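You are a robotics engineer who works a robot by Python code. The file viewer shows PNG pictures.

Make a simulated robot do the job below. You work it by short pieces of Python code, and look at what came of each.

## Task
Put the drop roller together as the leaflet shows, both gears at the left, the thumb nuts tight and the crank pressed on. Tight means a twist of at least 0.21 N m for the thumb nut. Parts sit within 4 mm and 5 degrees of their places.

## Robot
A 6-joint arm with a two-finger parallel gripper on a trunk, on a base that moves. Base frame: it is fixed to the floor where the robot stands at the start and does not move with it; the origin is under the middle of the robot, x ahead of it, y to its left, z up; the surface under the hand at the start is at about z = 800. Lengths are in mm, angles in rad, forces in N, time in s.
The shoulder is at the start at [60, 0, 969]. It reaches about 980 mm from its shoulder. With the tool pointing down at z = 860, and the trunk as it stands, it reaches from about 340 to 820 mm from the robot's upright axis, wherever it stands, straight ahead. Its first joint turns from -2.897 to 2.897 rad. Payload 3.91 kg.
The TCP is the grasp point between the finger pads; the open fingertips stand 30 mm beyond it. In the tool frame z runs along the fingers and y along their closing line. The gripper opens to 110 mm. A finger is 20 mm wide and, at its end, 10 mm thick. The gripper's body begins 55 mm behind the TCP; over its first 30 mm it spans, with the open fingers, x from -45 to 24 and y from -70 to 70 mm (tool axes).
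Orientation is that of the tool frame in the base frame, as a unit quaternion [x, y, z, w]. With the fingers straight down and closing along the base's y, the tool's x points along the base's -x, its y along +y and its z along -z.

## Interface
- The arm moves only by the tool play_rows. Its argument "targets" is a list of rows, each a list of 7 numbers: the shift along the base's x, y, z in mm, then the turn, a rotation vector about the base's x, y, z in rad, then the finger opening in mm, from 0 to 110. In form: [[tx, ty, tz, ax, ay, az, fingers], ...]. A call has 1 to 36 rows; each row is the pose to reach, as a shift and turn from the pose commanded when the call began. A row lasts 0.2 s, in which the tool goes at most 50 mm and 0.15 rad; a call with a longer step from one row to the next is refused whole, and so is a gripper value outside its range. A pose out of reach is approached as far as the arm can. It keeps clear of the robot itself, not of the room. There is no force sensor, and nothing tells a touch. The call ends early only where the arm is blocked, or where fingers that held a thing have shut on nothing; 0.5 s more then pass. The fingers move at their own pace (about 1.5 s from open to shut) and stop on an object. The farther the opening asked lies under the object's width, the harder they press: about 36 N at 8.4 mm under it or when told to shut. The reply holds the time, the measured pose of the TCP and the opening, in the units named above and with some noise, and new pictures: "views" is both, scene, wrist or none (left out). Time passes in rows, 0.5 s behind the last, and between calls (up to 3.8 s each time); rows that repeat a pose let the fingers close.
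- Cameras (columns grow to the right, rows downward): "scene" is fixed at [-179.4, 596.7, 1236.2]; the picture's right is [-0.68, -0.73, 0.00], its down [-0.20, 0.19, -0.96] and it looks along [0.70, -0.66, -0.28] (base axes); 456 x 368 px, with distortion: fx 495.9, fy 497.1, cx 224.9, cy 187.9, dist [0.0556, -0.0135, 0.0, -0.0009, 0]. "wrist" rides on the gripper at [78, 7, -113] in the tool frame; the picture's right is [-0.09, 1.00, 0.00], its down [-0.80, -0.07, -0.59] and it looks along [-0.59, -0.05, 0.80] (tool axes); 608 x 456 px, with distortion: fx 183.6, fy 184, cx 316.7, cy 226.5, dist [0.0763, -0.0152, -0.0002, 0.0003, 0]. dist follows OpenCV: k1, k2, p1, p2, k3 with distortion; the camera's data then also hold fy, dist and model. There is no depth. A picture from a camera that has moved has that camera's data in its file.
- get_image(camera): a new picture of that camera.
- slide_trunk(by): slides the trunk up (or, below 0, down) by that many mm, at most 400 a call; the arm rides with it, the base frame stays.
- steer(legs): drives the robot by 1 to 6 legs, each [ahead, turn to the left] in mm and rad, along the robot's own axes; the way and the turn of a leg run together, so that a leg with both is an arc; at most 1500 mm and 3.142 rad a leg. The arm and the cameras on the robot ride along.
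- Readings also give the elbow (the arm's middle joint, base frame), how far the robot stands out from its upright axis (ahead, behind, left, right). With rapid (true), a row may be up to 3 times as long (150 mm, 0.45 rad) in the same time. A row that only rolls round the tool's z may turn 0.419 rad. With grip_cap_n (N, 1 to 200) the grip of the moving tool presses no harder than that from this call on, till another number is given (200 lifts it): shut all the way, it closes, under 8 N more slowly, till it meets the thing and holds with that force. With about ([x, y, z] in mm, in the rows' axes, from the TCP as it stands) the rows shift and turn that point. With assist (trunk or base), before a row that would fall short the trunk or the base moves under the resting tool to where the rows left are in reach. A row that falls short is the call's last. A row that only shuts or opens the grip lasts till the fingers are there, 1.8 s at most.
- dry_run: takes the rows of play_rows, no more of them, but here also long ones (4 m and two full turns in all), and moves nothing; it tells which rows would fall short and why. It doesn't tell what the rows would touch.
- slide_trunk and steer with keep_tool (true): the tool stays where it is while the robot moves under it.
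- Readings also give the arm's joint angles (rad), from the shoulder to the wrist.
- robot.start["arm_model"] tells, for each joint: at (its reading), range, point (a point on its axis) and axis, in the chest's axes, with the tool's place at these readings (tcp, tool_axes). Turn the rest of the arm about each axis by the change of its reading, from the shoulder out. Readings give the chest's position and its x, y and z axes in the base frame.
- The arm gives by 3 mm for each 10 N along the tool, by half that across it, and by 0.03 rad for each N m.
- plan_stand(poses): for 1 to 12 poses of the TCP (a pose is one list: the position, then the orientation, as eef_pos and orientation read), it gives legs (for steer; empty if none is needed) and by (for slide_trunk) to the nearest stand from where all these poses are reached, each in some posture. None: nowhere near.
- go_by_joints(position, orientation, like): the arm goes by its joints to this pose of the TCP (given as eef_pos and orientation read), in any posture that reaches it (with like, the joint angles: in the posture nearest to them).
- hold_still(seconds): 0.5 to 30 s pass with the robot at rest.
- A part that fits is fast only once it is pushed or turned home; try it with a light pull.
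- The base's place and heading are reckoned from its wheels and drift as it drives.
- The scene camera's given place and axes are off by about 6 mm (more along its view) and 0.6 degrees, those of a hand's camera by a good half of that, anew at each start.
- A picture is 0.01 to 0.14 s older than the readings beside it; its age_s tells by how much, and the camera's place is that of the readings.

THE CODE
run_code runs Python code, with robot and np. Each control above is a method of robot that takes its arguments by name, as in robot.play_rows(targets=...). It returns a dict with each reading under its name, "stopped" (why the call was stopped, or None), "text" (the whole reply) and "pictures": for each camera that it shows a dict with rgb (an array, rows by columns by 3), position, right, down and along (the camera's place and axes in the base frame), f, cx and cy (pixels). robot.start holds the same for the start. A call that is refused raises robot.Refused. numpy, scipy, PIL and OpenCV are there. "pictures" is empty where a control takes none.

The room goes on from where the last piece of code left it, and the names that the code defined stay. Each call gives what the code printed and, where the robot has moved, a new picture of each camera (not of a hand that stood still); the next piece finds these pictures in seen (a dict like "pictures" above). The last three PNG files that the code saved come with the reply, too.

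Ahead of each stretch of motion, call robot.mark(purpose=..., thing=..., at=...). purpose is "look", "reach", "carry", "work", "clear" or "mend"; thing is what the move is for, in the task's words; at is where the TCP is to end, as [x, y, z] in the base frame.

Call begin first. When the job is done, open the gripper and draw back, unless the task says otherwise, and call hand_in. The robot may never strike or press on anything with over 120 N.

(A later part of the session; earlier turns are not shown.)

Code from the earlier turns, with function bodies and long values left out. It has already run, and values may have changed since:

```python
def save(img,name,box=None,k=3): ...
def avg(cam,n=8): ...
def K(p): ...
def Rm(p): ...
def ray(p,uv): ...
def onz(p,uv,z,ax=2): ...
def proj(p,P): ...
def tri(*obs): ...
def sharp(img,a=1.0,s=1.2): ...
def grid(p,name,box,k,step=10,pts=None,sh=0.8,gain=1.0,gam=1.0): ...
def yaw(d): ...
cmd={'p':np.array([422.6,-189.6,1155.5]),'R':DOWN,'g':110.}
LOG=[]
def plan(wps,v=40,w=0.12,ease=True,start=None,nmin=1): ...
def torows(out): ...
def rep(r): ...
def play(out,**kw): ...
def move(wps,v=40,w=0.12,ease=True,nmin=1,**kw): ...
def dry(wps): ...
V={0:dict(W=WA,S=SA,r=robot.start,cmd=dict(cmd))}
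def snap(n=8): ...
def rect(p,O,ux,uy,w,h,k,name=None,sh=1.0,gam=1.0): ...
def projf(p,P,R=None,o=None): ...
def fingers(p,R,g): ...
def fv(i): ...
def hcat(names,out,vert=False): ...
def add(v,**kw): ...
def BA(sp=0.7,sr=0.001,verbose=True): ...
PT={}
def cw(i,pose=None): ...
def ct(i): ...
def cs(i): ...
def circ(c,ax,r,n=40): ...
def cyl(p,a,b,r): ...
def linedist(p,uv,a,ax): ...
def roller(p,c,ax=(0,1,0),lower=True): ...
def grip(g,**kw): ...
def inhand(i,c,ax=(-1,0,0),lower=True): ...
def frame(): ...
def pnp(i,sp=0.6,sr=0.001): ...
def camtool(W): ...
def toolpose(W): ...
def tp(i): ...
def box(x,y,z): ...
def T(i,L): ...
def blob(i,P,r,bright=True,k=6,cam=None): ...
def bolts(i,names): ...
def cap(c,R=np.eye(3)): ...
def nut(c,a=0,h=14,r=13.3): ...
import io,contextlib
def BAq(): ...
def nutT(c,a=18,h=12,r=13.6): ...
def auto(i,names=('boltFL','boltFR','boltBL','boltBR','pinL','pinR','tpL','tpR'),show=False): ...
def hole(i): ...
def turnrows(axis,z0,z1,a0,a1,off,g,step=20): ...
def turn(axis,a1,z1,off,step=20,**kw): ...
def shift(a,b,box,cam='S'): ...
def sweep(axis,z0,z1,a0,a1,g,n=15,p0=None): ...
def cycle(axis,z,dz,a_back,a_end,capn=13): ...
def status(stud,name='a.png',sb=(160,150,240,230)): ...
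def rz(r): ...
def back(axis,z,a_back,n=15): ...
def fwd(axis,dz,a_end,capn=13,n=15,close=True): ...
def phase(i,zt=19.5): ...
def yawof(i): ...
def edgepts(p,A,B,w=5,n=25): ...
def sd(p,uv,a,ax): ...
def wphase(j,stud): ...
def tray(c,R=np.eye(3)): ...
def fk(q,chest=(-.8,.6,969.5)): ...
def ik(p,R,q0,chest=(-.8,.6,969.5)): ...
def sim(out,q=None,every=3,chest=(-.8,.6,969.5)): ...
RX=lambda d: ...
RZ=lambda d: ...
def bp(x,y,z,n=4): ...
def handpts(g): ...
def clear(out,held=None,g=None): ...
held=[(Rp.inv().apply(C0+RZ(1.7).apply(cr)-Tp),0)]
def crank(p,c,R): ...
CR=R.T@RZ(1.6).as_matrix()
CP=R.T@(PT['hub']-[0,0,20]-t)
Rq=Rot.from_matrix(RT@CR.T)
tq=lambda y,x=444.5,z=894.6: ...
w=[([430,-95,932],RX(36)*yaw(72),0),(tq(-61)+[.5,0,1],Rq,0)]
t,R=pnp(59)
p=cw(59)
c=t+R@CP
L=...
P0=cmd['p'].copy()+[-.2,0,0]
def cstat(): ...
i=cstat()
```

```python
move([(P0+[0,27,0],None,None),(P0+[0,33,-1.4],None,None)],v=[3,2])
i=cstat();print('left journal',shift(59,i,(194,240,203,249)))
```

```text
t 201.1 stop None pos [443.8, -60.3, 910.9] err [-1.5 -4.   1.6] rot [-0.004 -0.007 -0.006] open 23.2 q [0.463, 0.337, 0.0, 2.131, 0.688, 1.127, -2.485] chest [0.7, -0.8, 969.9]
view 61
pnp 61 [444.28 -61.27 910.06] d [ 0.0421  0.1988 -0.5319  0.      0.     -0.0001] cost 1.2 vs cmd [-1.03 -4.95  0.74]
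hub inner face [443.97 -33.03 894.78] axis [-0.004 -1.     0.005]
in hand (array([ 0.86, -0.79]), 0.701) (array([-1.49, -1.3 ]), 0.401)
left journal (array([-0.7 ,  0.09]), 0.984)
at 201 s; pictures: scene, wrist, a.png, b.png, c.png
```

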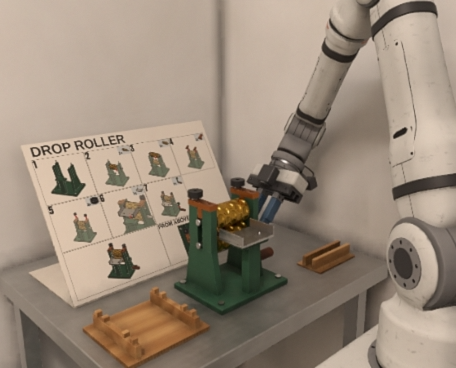

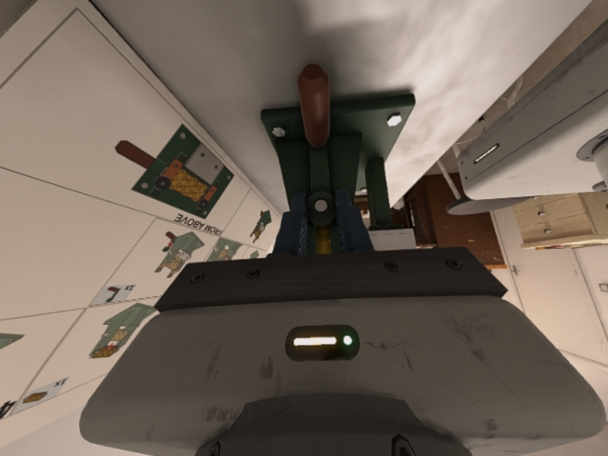

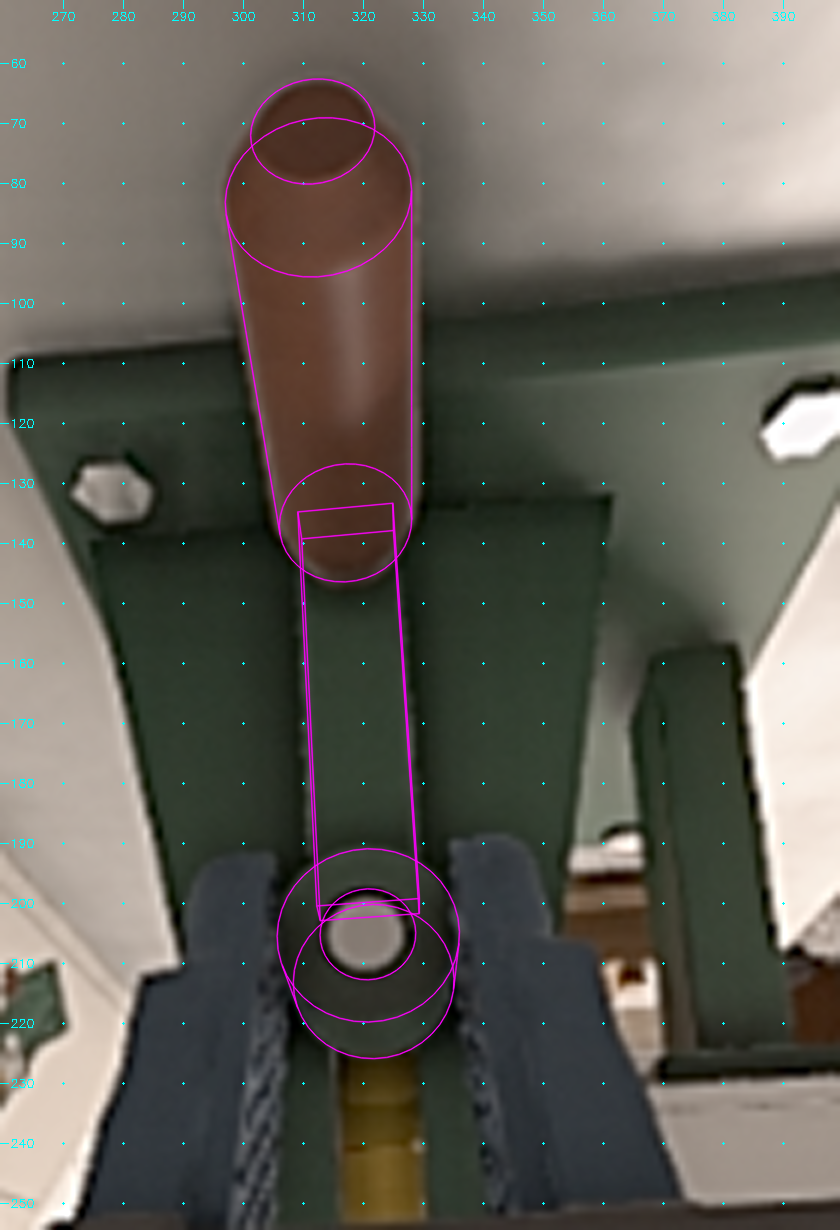

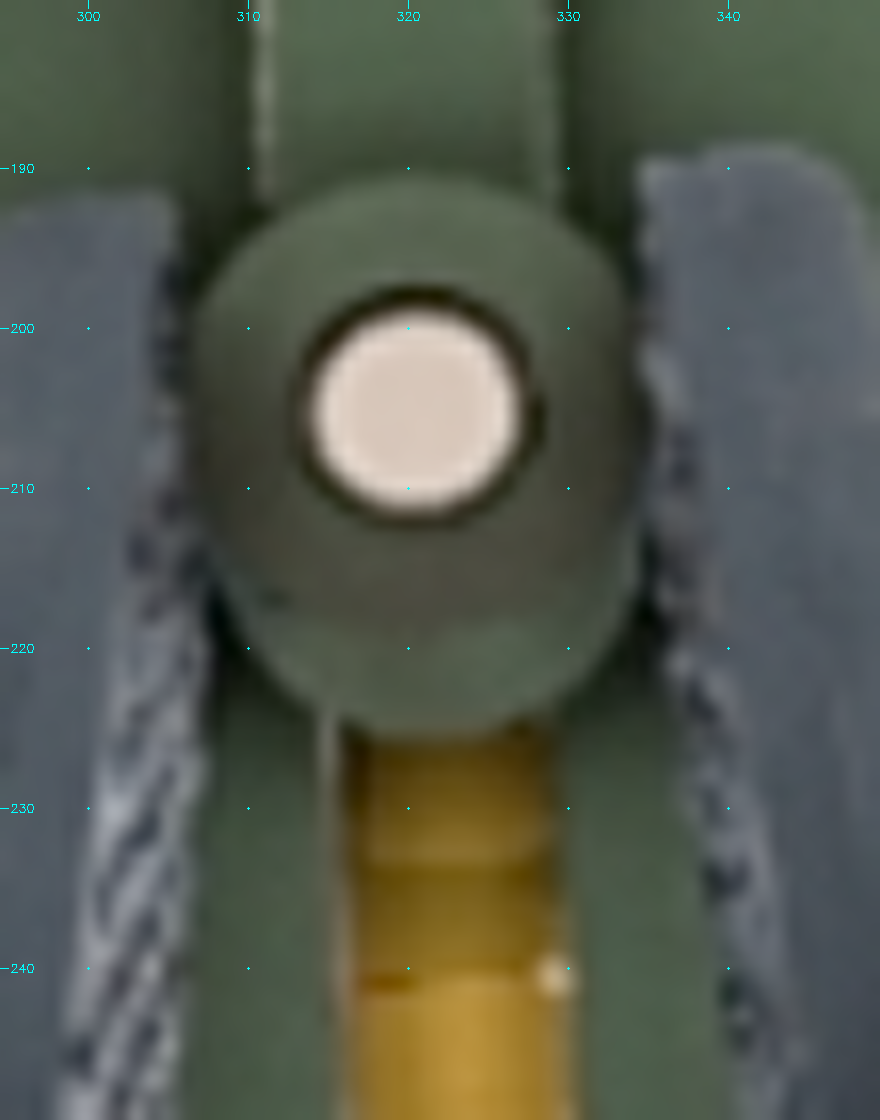

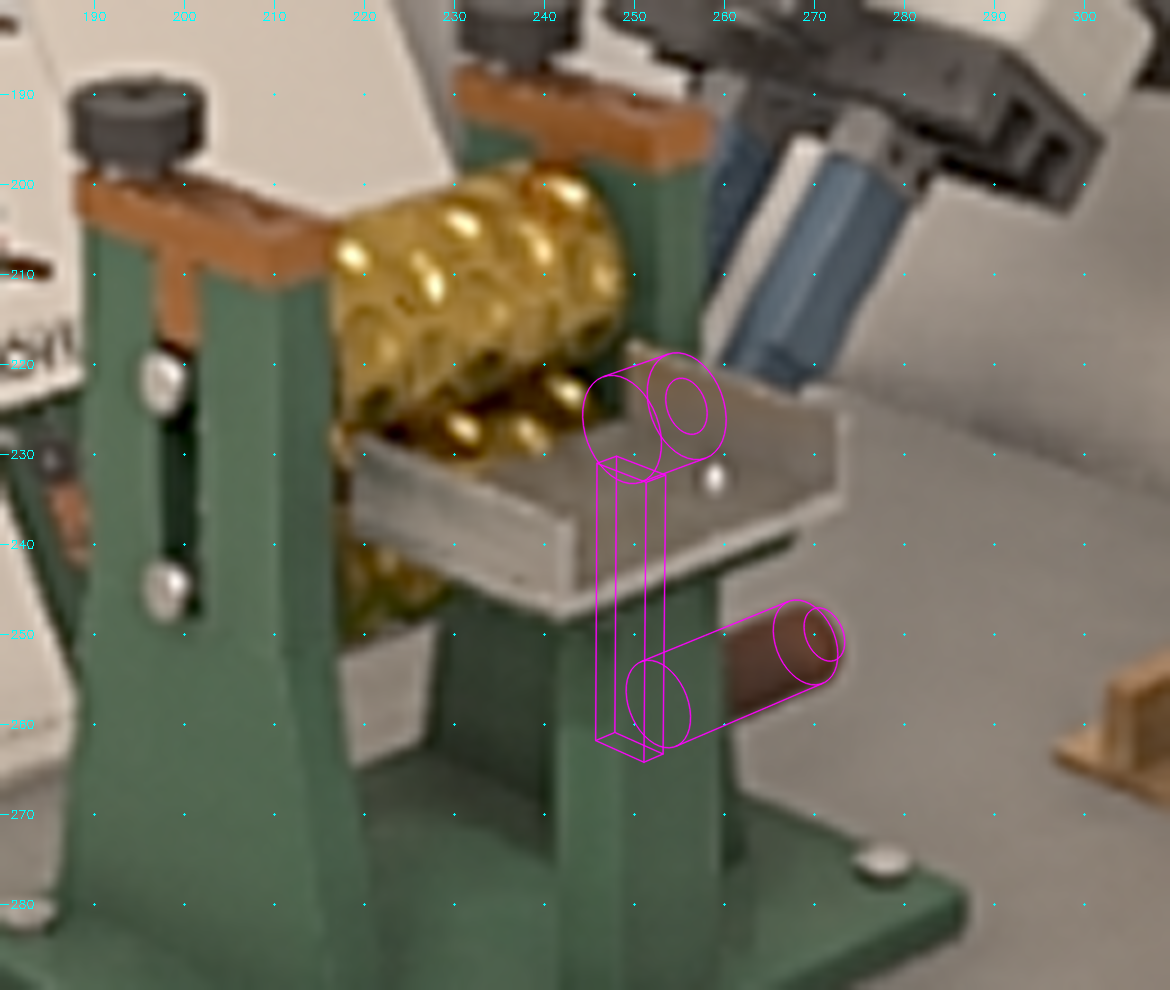

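```python
move([(P0+[0,36.5,-2.6],None,None)],v=1.5)
i=cstat();print('left journal',shift(59,i,(194,240,203,249)),'handle in scene',shift(61,i,(263,243,277,259)),'shaft end',shift(61,i,(310,195,332,215),'W'))
```

```text
t 202.0 stop None pos [444.0, -60.3, 910.9] err [-1.3 -7.5  2.8] rot [-0.004 -0.003 -0.002] open 23.2 q [0.459, 0.337, 0.0, 2.129, 0.686, 1.127, -2.48] chest [-0.5, -0.5, 969.2]
view 62
pnp 62 [444.44 -61.28 910.07] d [ 0.0063  0.1901 -0.5359  0.      0.     -0.0001] cost 1.2 vs cmd [-0.86 -8.47  1.95]
hub inner face [444.07 -33.05 894.79] axis [-0.003 -1.     0.006]
in hand (array([ 0.81, -0.82]), 0.694) (array([-1.26, -0.26]), 0.437)
left journal (array([-0.67,  0.08]), 0.983) handle in scene (array([ 0.04, -0.01]), 1.0) shaft end (array([0.02, 0.01]), 1.0)
at 202 s; pictures: scene, wrist, a.png, b.png, c.png
```

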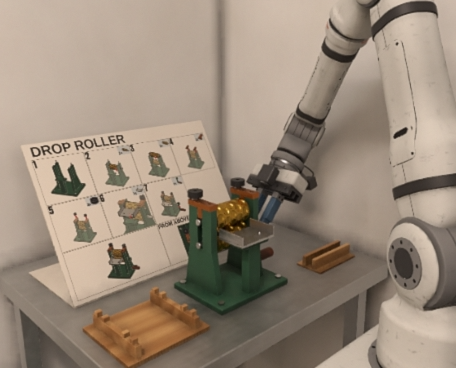

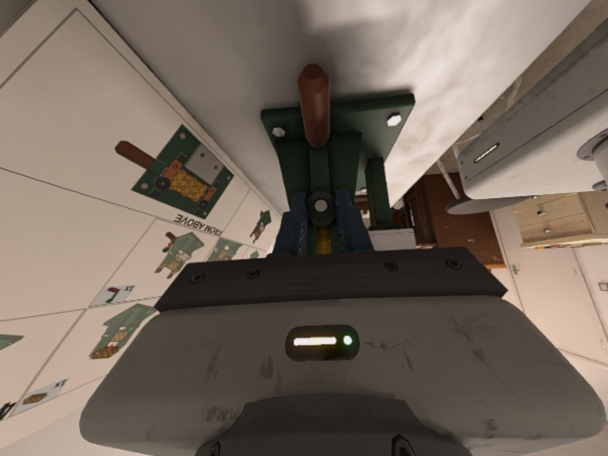

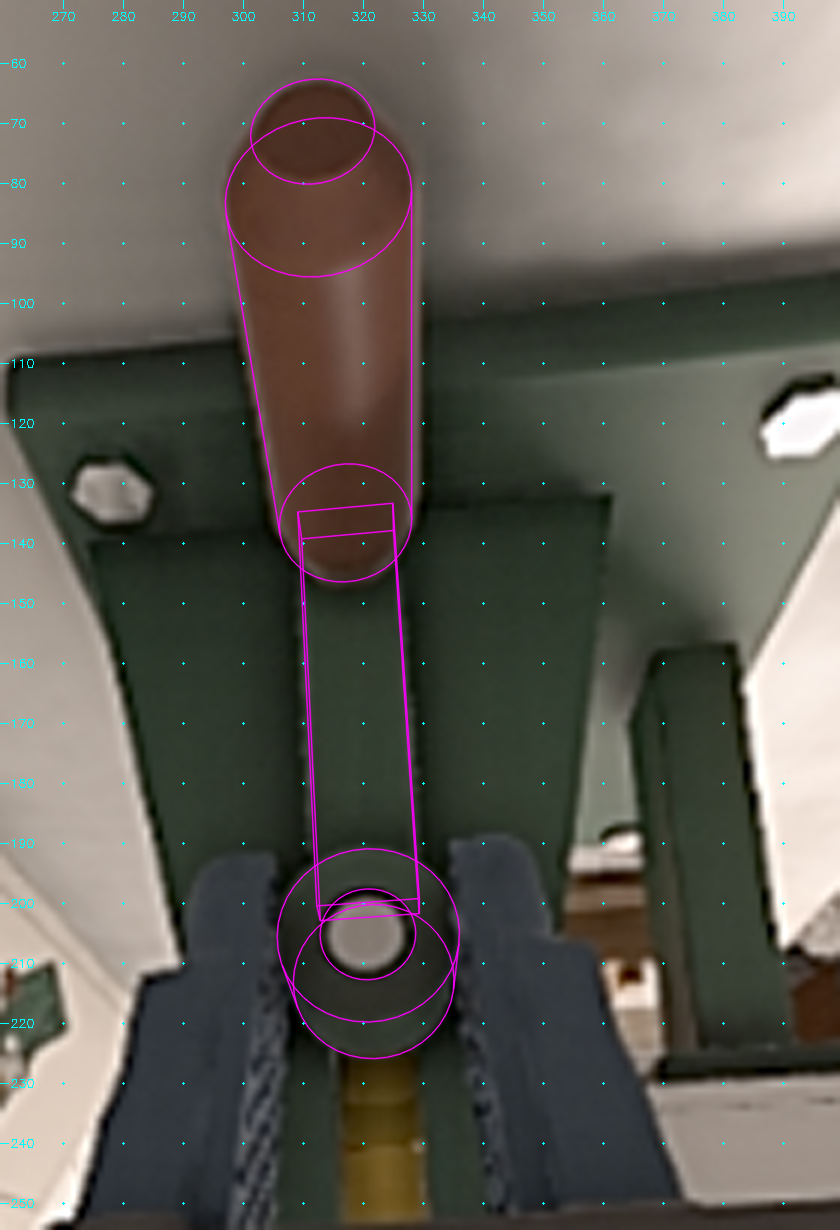

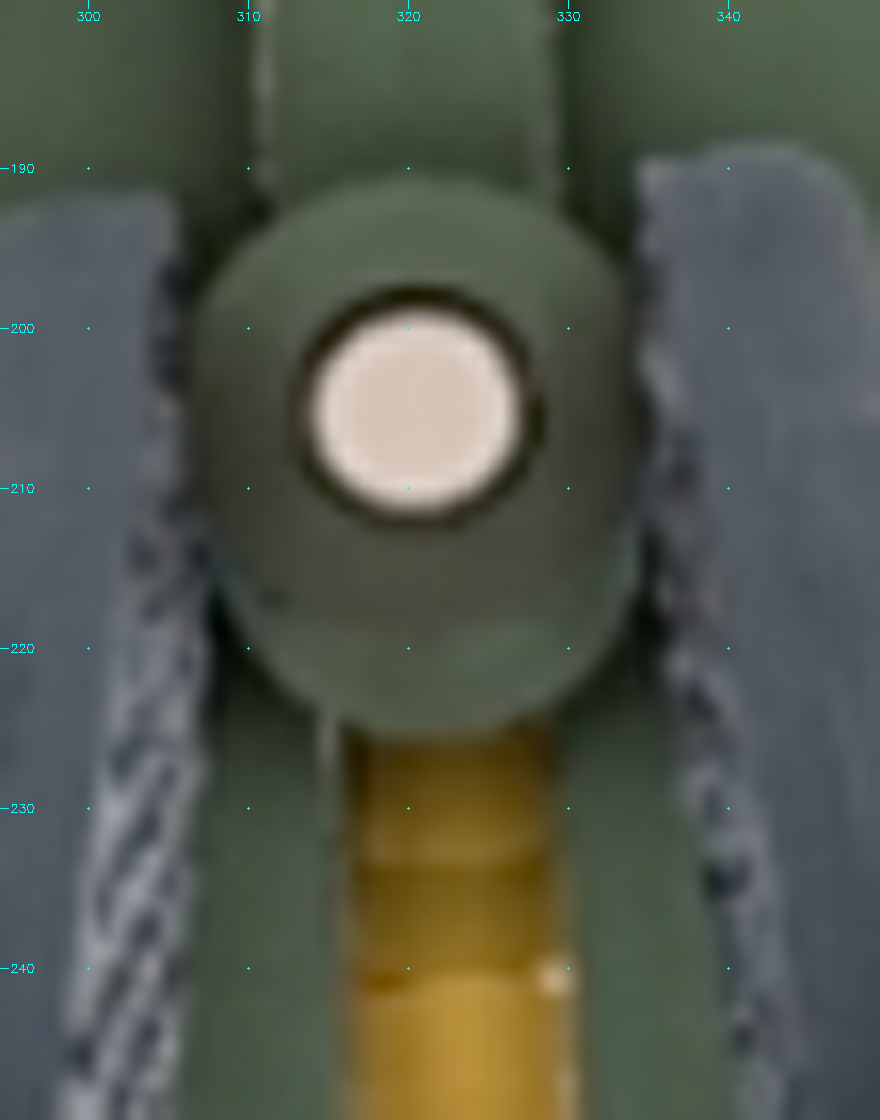

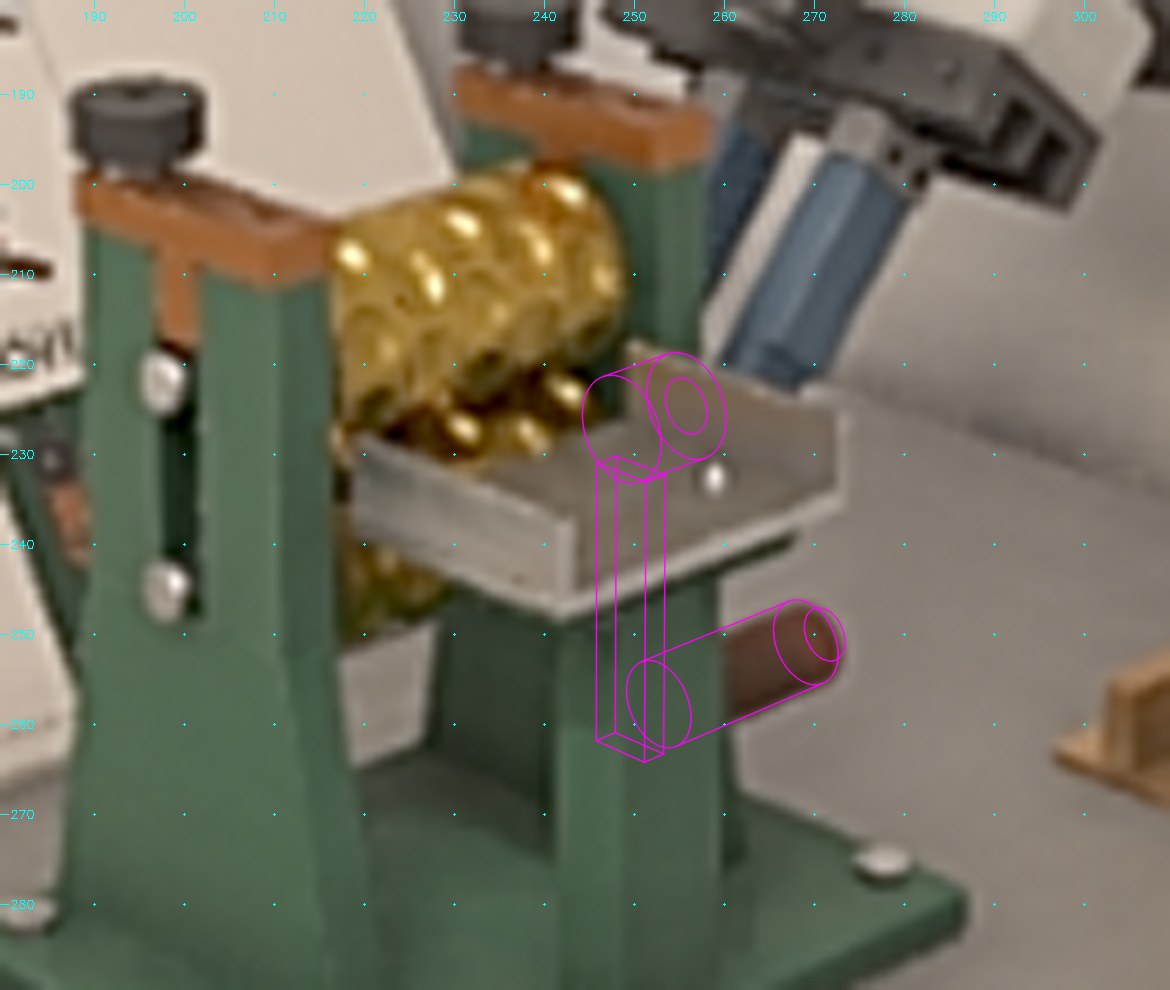

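```python
move([(P0+[0,28,0],None,None),(P0+[0,22.6,.7],None,None)],v=[4,2])
i=cstat();print('left journal',shift(59,i,(194,240,203,249)),'handle in scene',shift(61,i,(263,243,277,259)),'shaft end',shift(61,i,(310,195,332,215),'W'))
```

```text
t 203.7 stop None pos [443.1, -66.7, 911.2] err [-2.2  0.  -0.2] rot [-0.001  0.001 -0.004] open 23.2 q [0.478, 0.346, 0.0, 2.117, 0.677, 1.147, -2.487] chest [-0.0, 1.2, 969.8]
view 63
pnp 63 [444.15 -67.28 910.07] d [ 0.8465 -0.0624 -0.6389 -0.0001 -0.0001 -0.0002] cost 2.3 vs cmd [-1.16 -0.56 -1.35]
hub inner face [443.69 -38.96 894.95] axis [-0.002 -1.     0.   ]
in hand (array([ 0.73, -0.97]), 0.787) (array([ 0.12, -0.09]), 0.762)
left journal (array([ 0.27, -0.18]), 0.981) handle in scene (array([ 2.39, -1.05]), 0.997) shaft end (array([0.4, 1.5]), 0.964)
at 204 s; pictures: scene, wrist, a.png, b.png, c.png
```

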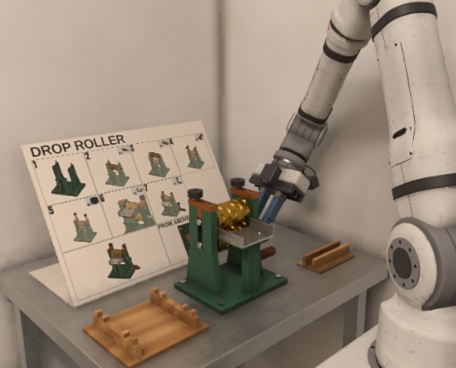

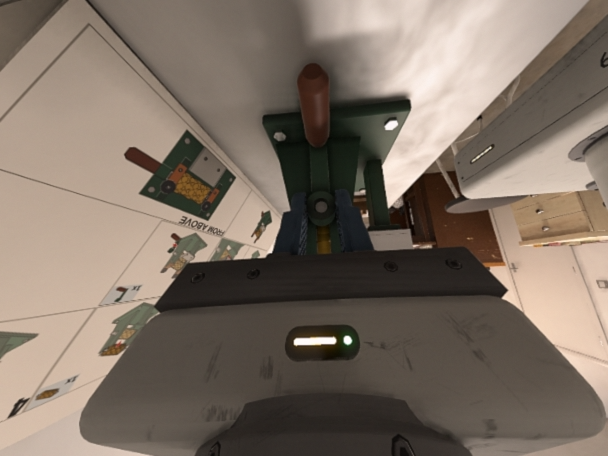

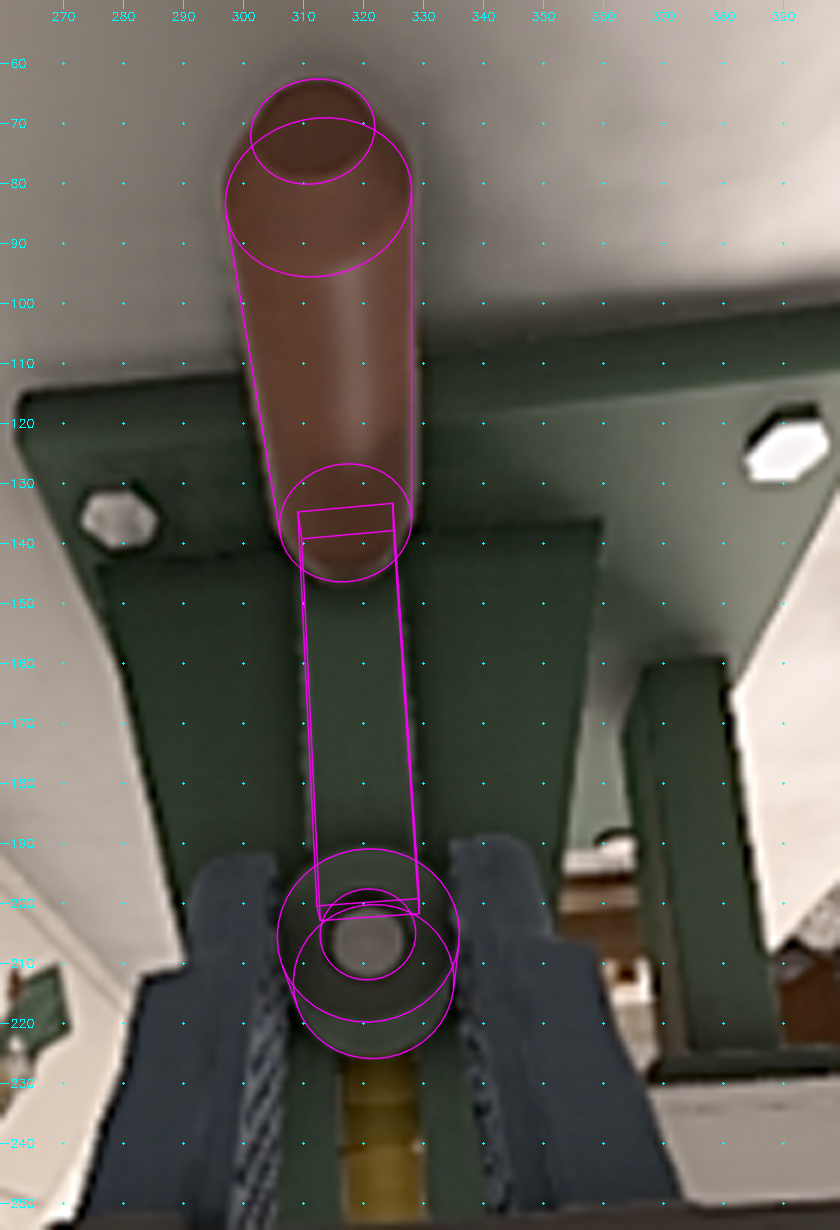

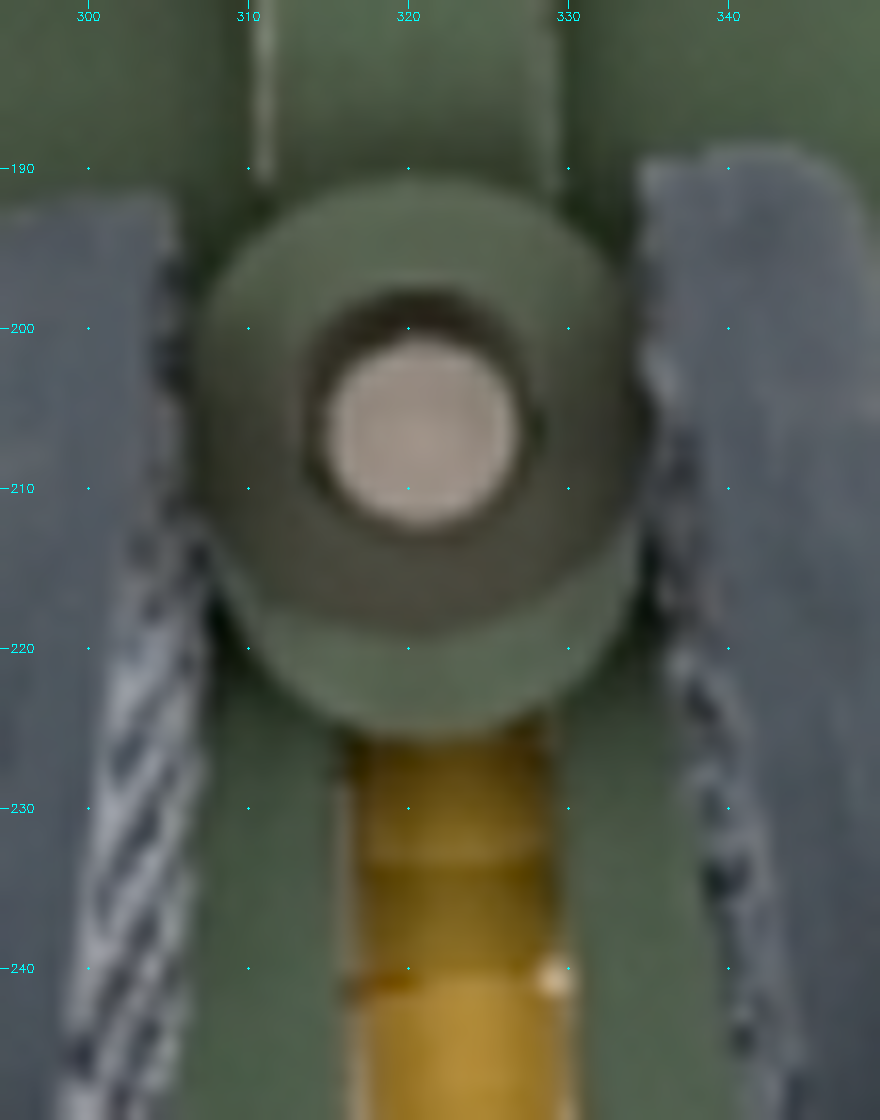

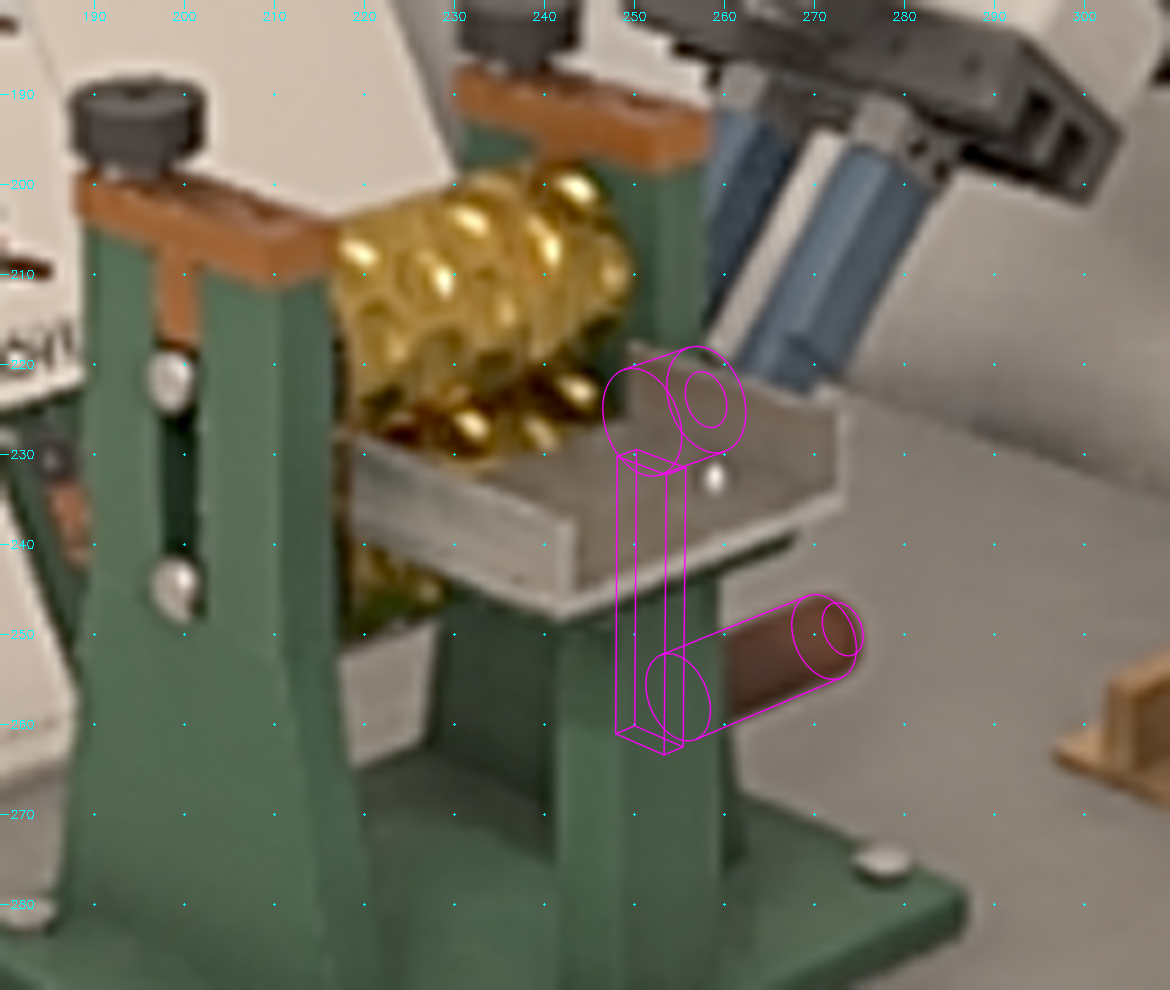

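```python
robot.mark(purpose='mend',thing='crank',at=tq(-33).round(1).tolist())
move([(P0+[0,-2,0.2],None,None)],v=6)
def brief():
    W,S=snap();i=max(V)
    for b in('boltFR','boltBR'):
        P,uv,r=blob(i,PT[b],8.5)
        if np.linalg.norm(P-PT[b])<4: add(i,**{b:uv})
    with contextlib.redirect_stdout(io.StringIO()): t,R=pnp(i)
    def sh(*a):
        try: return shift(*a)[0]
        except Exception: return None
    print('   cmd',(cmd['p']-P0).round(1),'hub',(t+R@CP).round(2),'err',(t-cmd['p']).round(2),'journal',sh(61,i,(194,240,203,249)),'handle',sh(61,i,(263,243,277,259)),'shaft end',sh(61,i,(310,195,332,215),'W'));return i
i=cstat()
```

```text
t 205.3 stop None pos [445.0, -92.3, 909.6] err [-0.3 -1.  -1.3] rot [-0.001  0.001 -0.004] open 23.2 q [0.527, 0.37, 0.0, 2.082, 0.648, 1.173, -2.506] chest [0.1, 1.1, 969.8]
view 64
pnp 64 [444.3  -91.86 908.71] d [-0.4188  0.109  -0.2194 -0.      0.0001  0.    ] cost 0.7 vs cmd [-1.01 -0.54 -2.22]
hub inner face [443.82 -63.53 893.59] axis [-0.002 -1.    -0.   ]
in hand (array([-0.29, -0.24]), 0.998) (array([-0.05,  0.02]), 0.998)
at 205 s; pictures: scene, wrist, a.png, b.png, c.png
```

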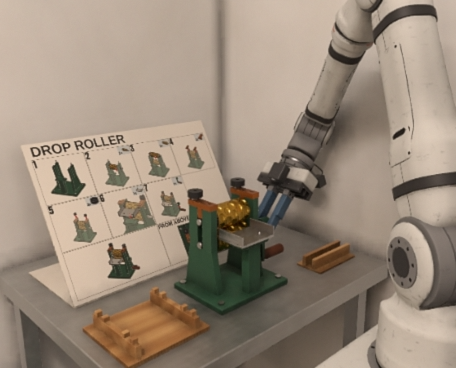

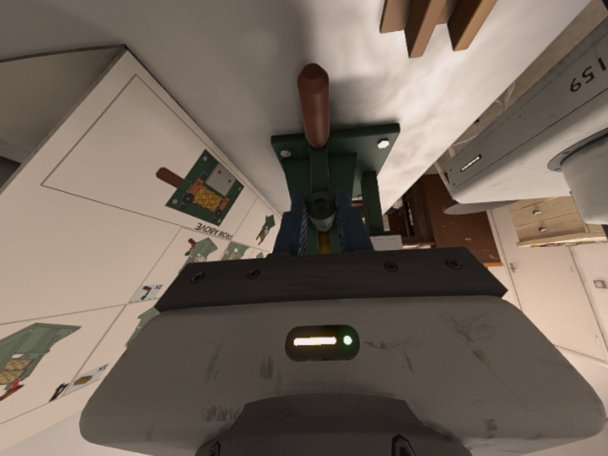

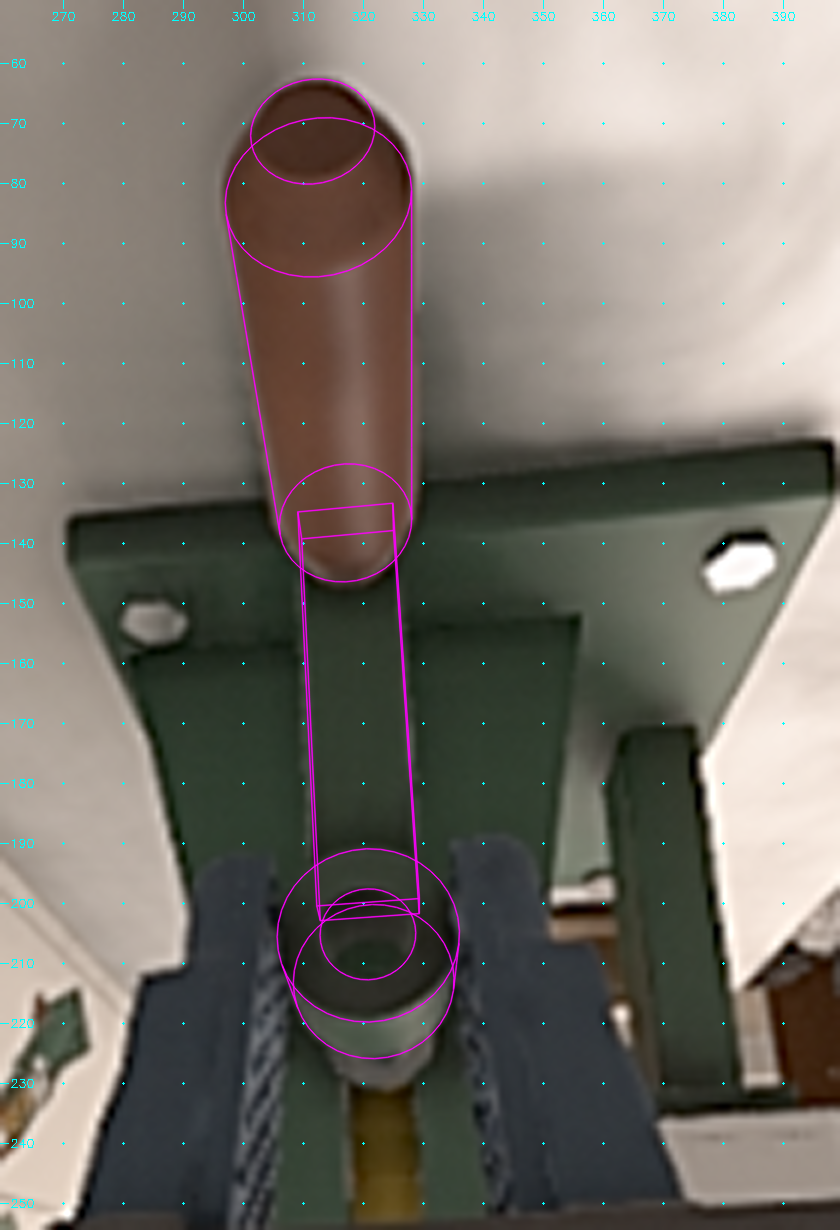

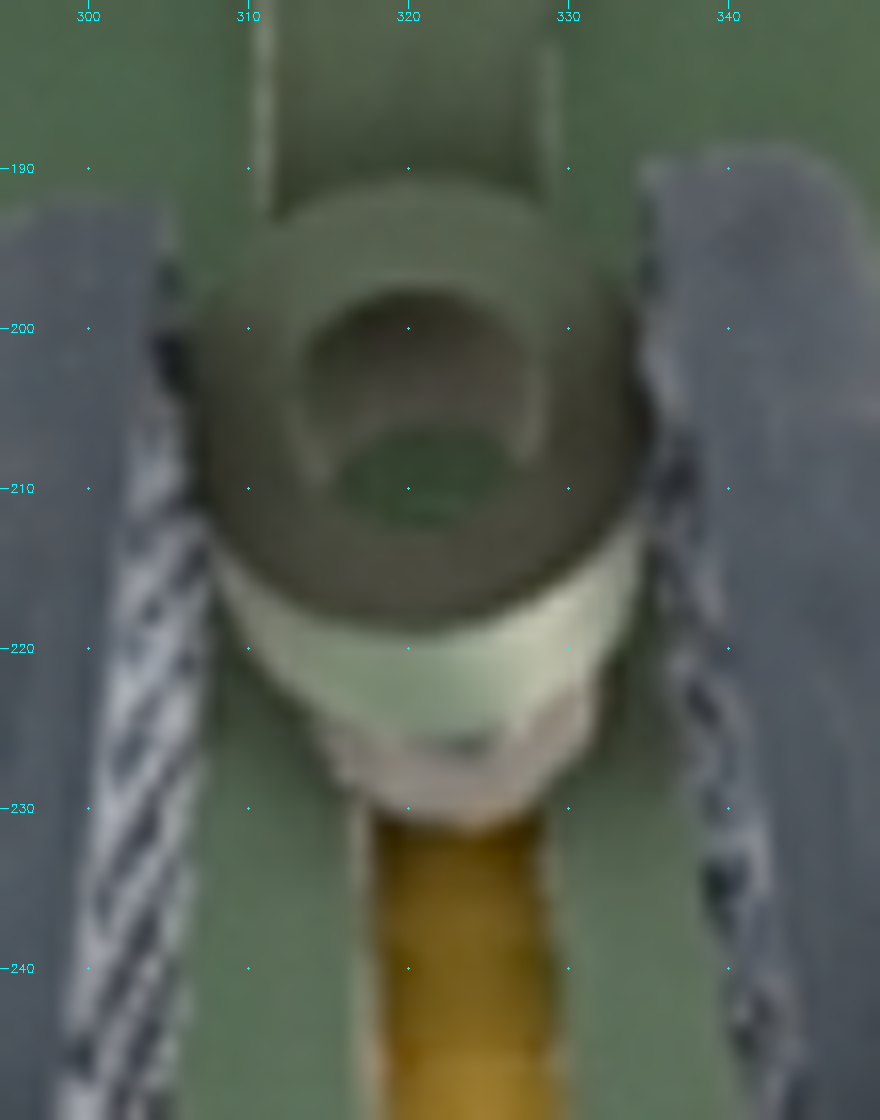

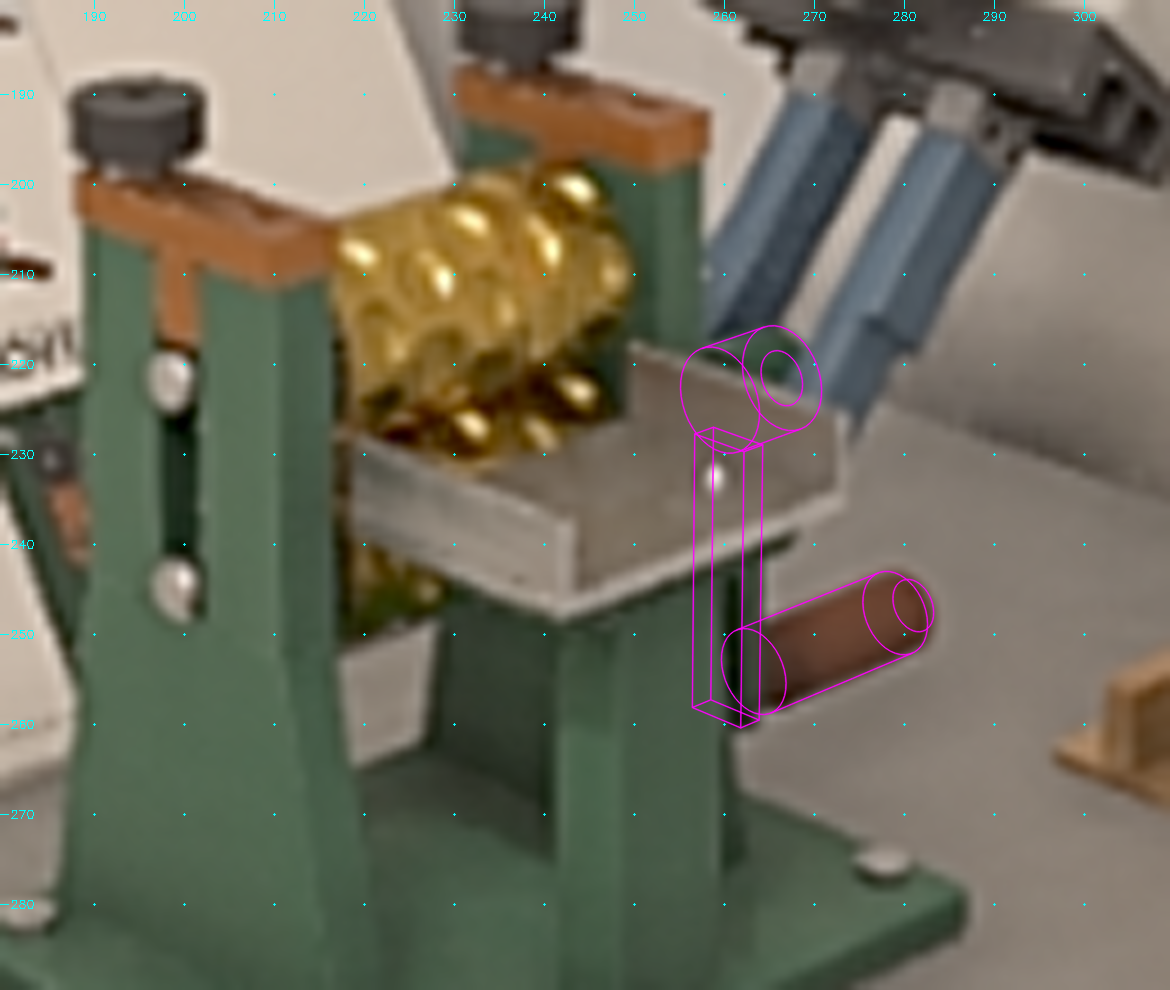

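```python
move([(P0+[0,4,.5],None,None),(P0+[0,14,.5],None,None),(P0+[0,23,.4],None,None)],v=[3,3,4]);i=brief()
if LOG[-1][1]['eef_pos'][1]-cmd['p'][1]>-3:
    for y,z in((25.5,.3),(27.5,.1),(29.5,-.4)):
        move([(P0+[0,y,z],None,None)],v=1.2,ease=False);i=brief()
ims=[]
for j in[61]+list(range(65,i+1)): grid(cw(j),f'{j}.bmp',(305,190,337,226),9,gam=.7,gain=2,sh=.3);ims.append(f'{j}.bmp')
hcat(ims,'a.png')
```

```text
t 207.3 stop None pos [444.7, -65.7, 911.1] err [-0.6  0.6 -0. ] rot [-0.001  0.001 -0.004] open 23.2 q [0.476, 0.346, 0.0, 2.119, 0.679, 1.143, -2.487] chest [-0.0, 1.2, 969.8]
view 65
   cmd [ 0.  23.   0.4] hub [444.06 -37.88 894.87] err [-0.83  0.12 -1.12] journal [ 0.91 -0.12] handle [ 1.89 -0.86] shaft end [0.45 1.07]
t 208.0 stop None pos [444.7, -64.2, 910.5] err [-0.6 -0.4 -0.5] rot [ 0.002 -0.001  0.   ] open 23.2 q [0.473, 0.346, 0.0, 2.121, 0.682, 1.141, -2.487] chest [-0.2, 1.0, 969.9]
view 66
   cmd [ 0.  25.5  0.3] hub [444.02 -36.04 894.18] err [-0.8  -0.54 -1.73] journal [ 0.92 -0.12] handle [ 1.28 -0.44] shaft end [0.52 0.93]
t 208.9 stop None pos [445.2, -62.6, 910.4] err [-0.1 -0.8 -0.4] rot [ 0.002  0.    -0.002] open 23.2 q [0.469, 0.346, 0.0, 2.122, 0.682, 1.141, -2.484] chest [-0.3, 0.8, 969.9]
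view 67
   cmd [ 0.  27.5  0.1] hub [443.89 -35.06 894.54] err [-0.98 -1.61 -1.24] journal [ 0.89 -0.23] handle [ 0.88 -0.25] shaft end [0.01 0.07]
t 209.4 stop None pos [445.3, -62.4, 910.4] err [-0.  -2.6  0.1] rot [ 0.     0.002 -0.002] open 23.2 q [0.468, 0.344, 0.0, 2.124, 0.684, 1.14, -2.485] chest [0.6, -0.6, 968.9]
view 68
   cmd [ 0.  29.5 -0.4] hub [443.91 -34.92 894.49] err [-0.98 -3.46 -0.78] journal [ 0.91 -0.19] handle [ 0.82 -0.27] shaft end [0.01 0.07]
at 209 s; pictures: scene, wrist, a.png
```

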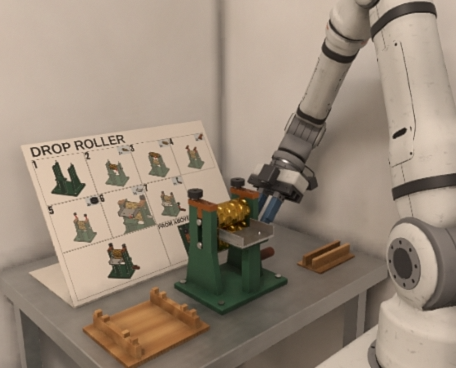

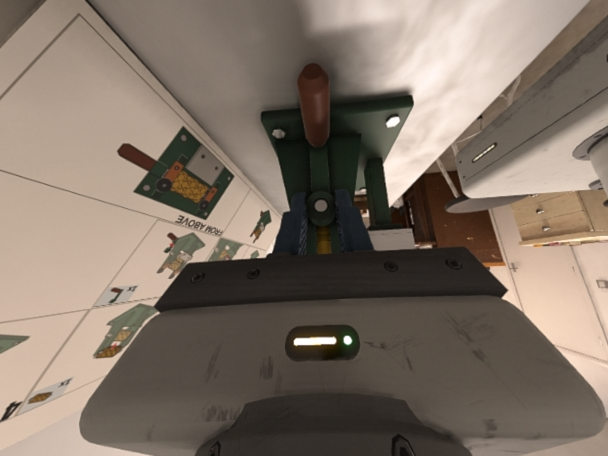

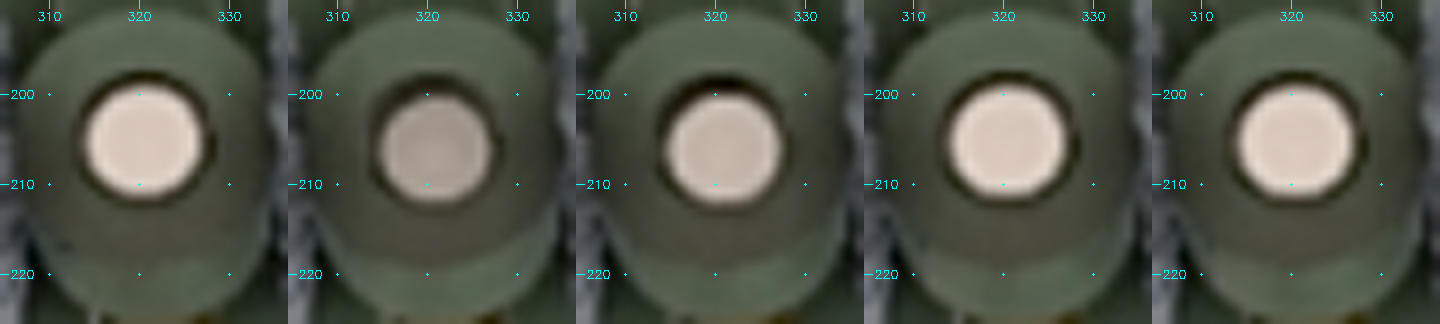

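```python
robot.mark(purpose='work',thing='crank',at=tq(-33).round(1).tolist())
move([(P0+[0,39,-3.5],None,None)],v=2);i=brief()
```

```text
t 210.7 stop None pos [444.1, -60.6, 911.3] err [ -1.2 -10.3   4.1] rot [-0.007 -0.002 -0.003] open 23.2 q [0.459, 0.337, 0.0, 2.131, 0.688, 1.126, -2.478] chest [-0.8, -2.4, 969.3]
view 69
   cmd [ 0.  39.  -3.5] hub [443.88 -32.57 894.54] err [ -1.1  -10.47   2.62] journal [ 0.03 -0.01] handle [0.   0.02] shaft end [-0.01  0.03]
at 211 s; pictures: scene, wrist
```

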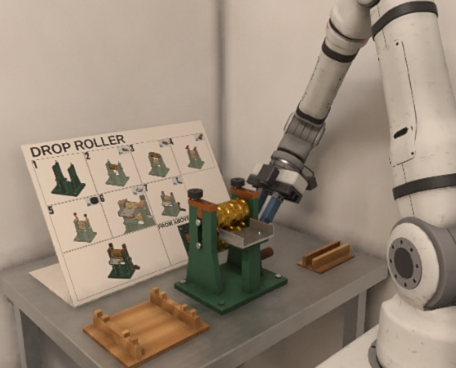

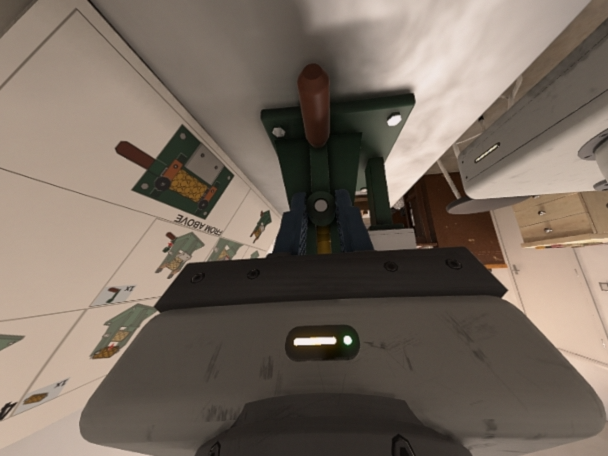

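```python
robot.mark(purpose='work',thing='crank',at=list(P0+[0,26,0.3]))
move([(P0+[0,28,0],None,None),(P0+[0,26,0.3],None,None)],v=[5,1.5],views='none')
i=brief()
p=cw(i);grid(p,'b.png',(295,180,350,250),12,gam=.7,gain=2,sh=.3)
grid(cs(i),'c.png',(180,180,310,290),7,gam=.7)
```

```text
t 211.8 stop None pos [444.1, -60.6, 911.3] err [-1.2  2.7  0.3] rot [-0.003 -0.    -0.004] open 23.2 q [0.466, 0.34, 0.0, 2.128, 0.686, 1.133, -2.484] chest [0.8, 0.4, 968.6]
view 70
   cmd [ 0.  26.   0.3] hub [444.12 -32.72 894.58] err [-0.79  2.34 -1.2 ] journal [ 0.   -0.04] handle [0.05 0.05] shaft end [-0.03  0.08]
at 212 s; pictures: scene, wrist, b.png, c.png
```

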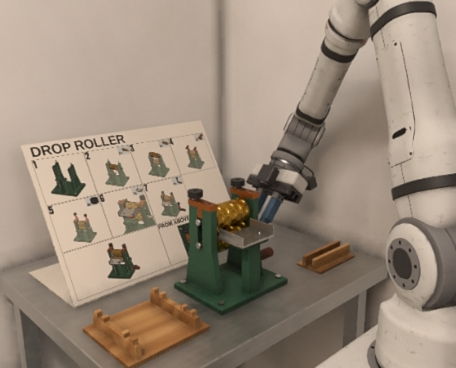

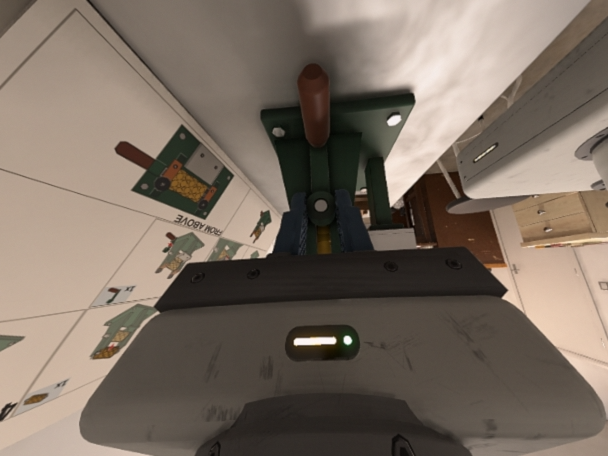

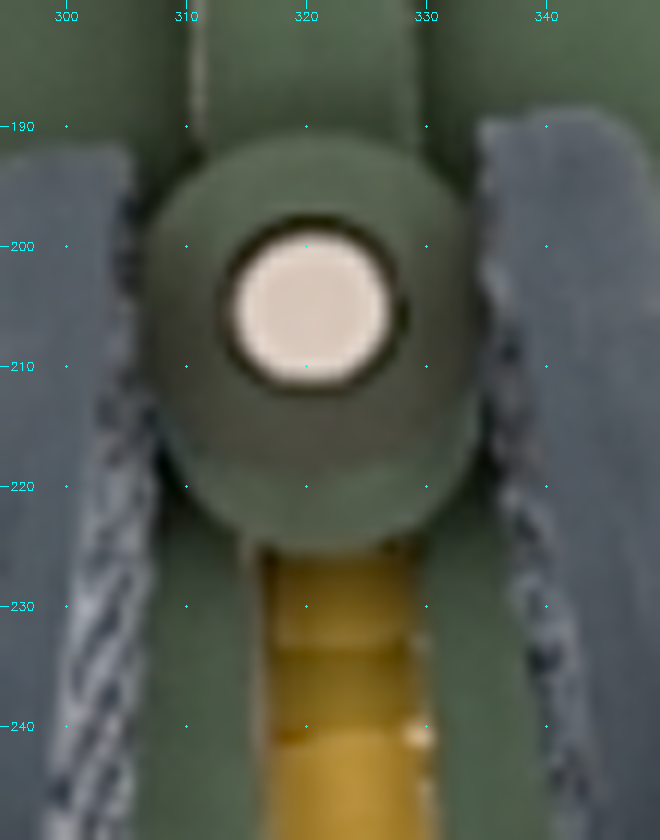

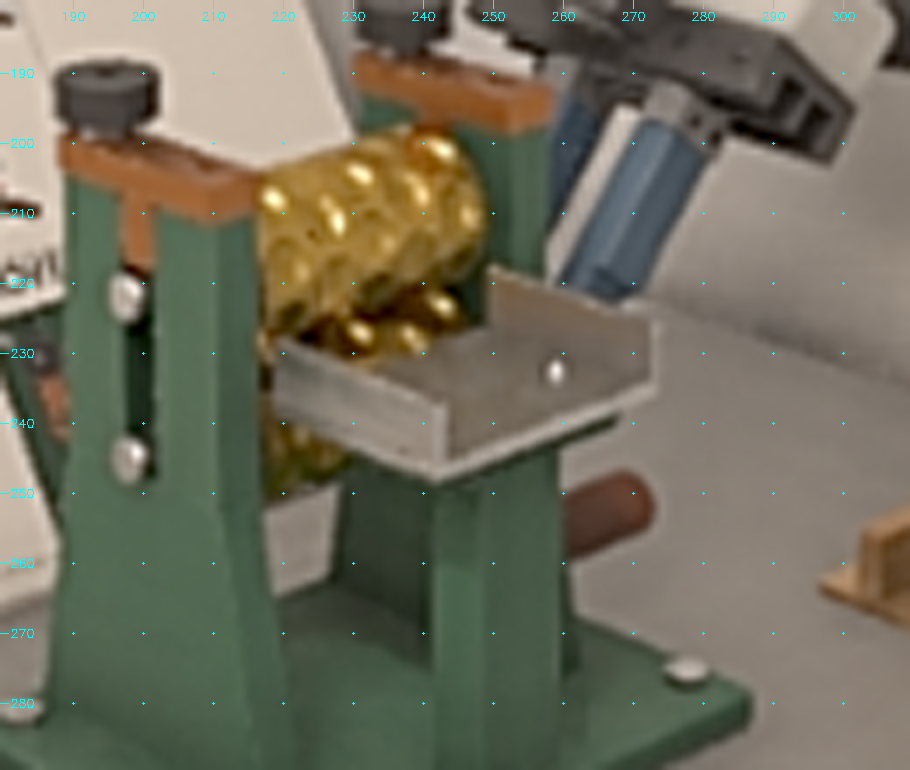

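```python
robot.mark(purpose='clear',thing='crank',at=list(P0+[0,29,0]))
r=play([(P0+[-0.3,29,0],cmd['R'],0.0),(P0+[-0.3,29,0],cmd['R'],42.0)],views='none')
i=brief()
p=cw(i);grid(p,'b.png',(270,150,375,260),8,gam=.7,gain=2,sh=.3)
```

```text
t 212.7 stop None pos [444.7, -59.8, 910.4] err [-0.3  0.5 -0.3] rot [-0.003 -0.    -0.004] open 42.1 q [0.463, 0.34, 0.0, 2.129, 0.688, 1.131, -2.482] chest [0.1, 0.7, 970.0]
view 71
   cmd [-0.3 29.   0. ] hub [444.45 -31.94 894.08] err [-0.14  0.09 -1.46] journal [ 0.03 -0.01] handle [-0.06 -0.01] shaft end [0.28 0.27]
at 213 s; pictures: scene, wrist, b.png
```

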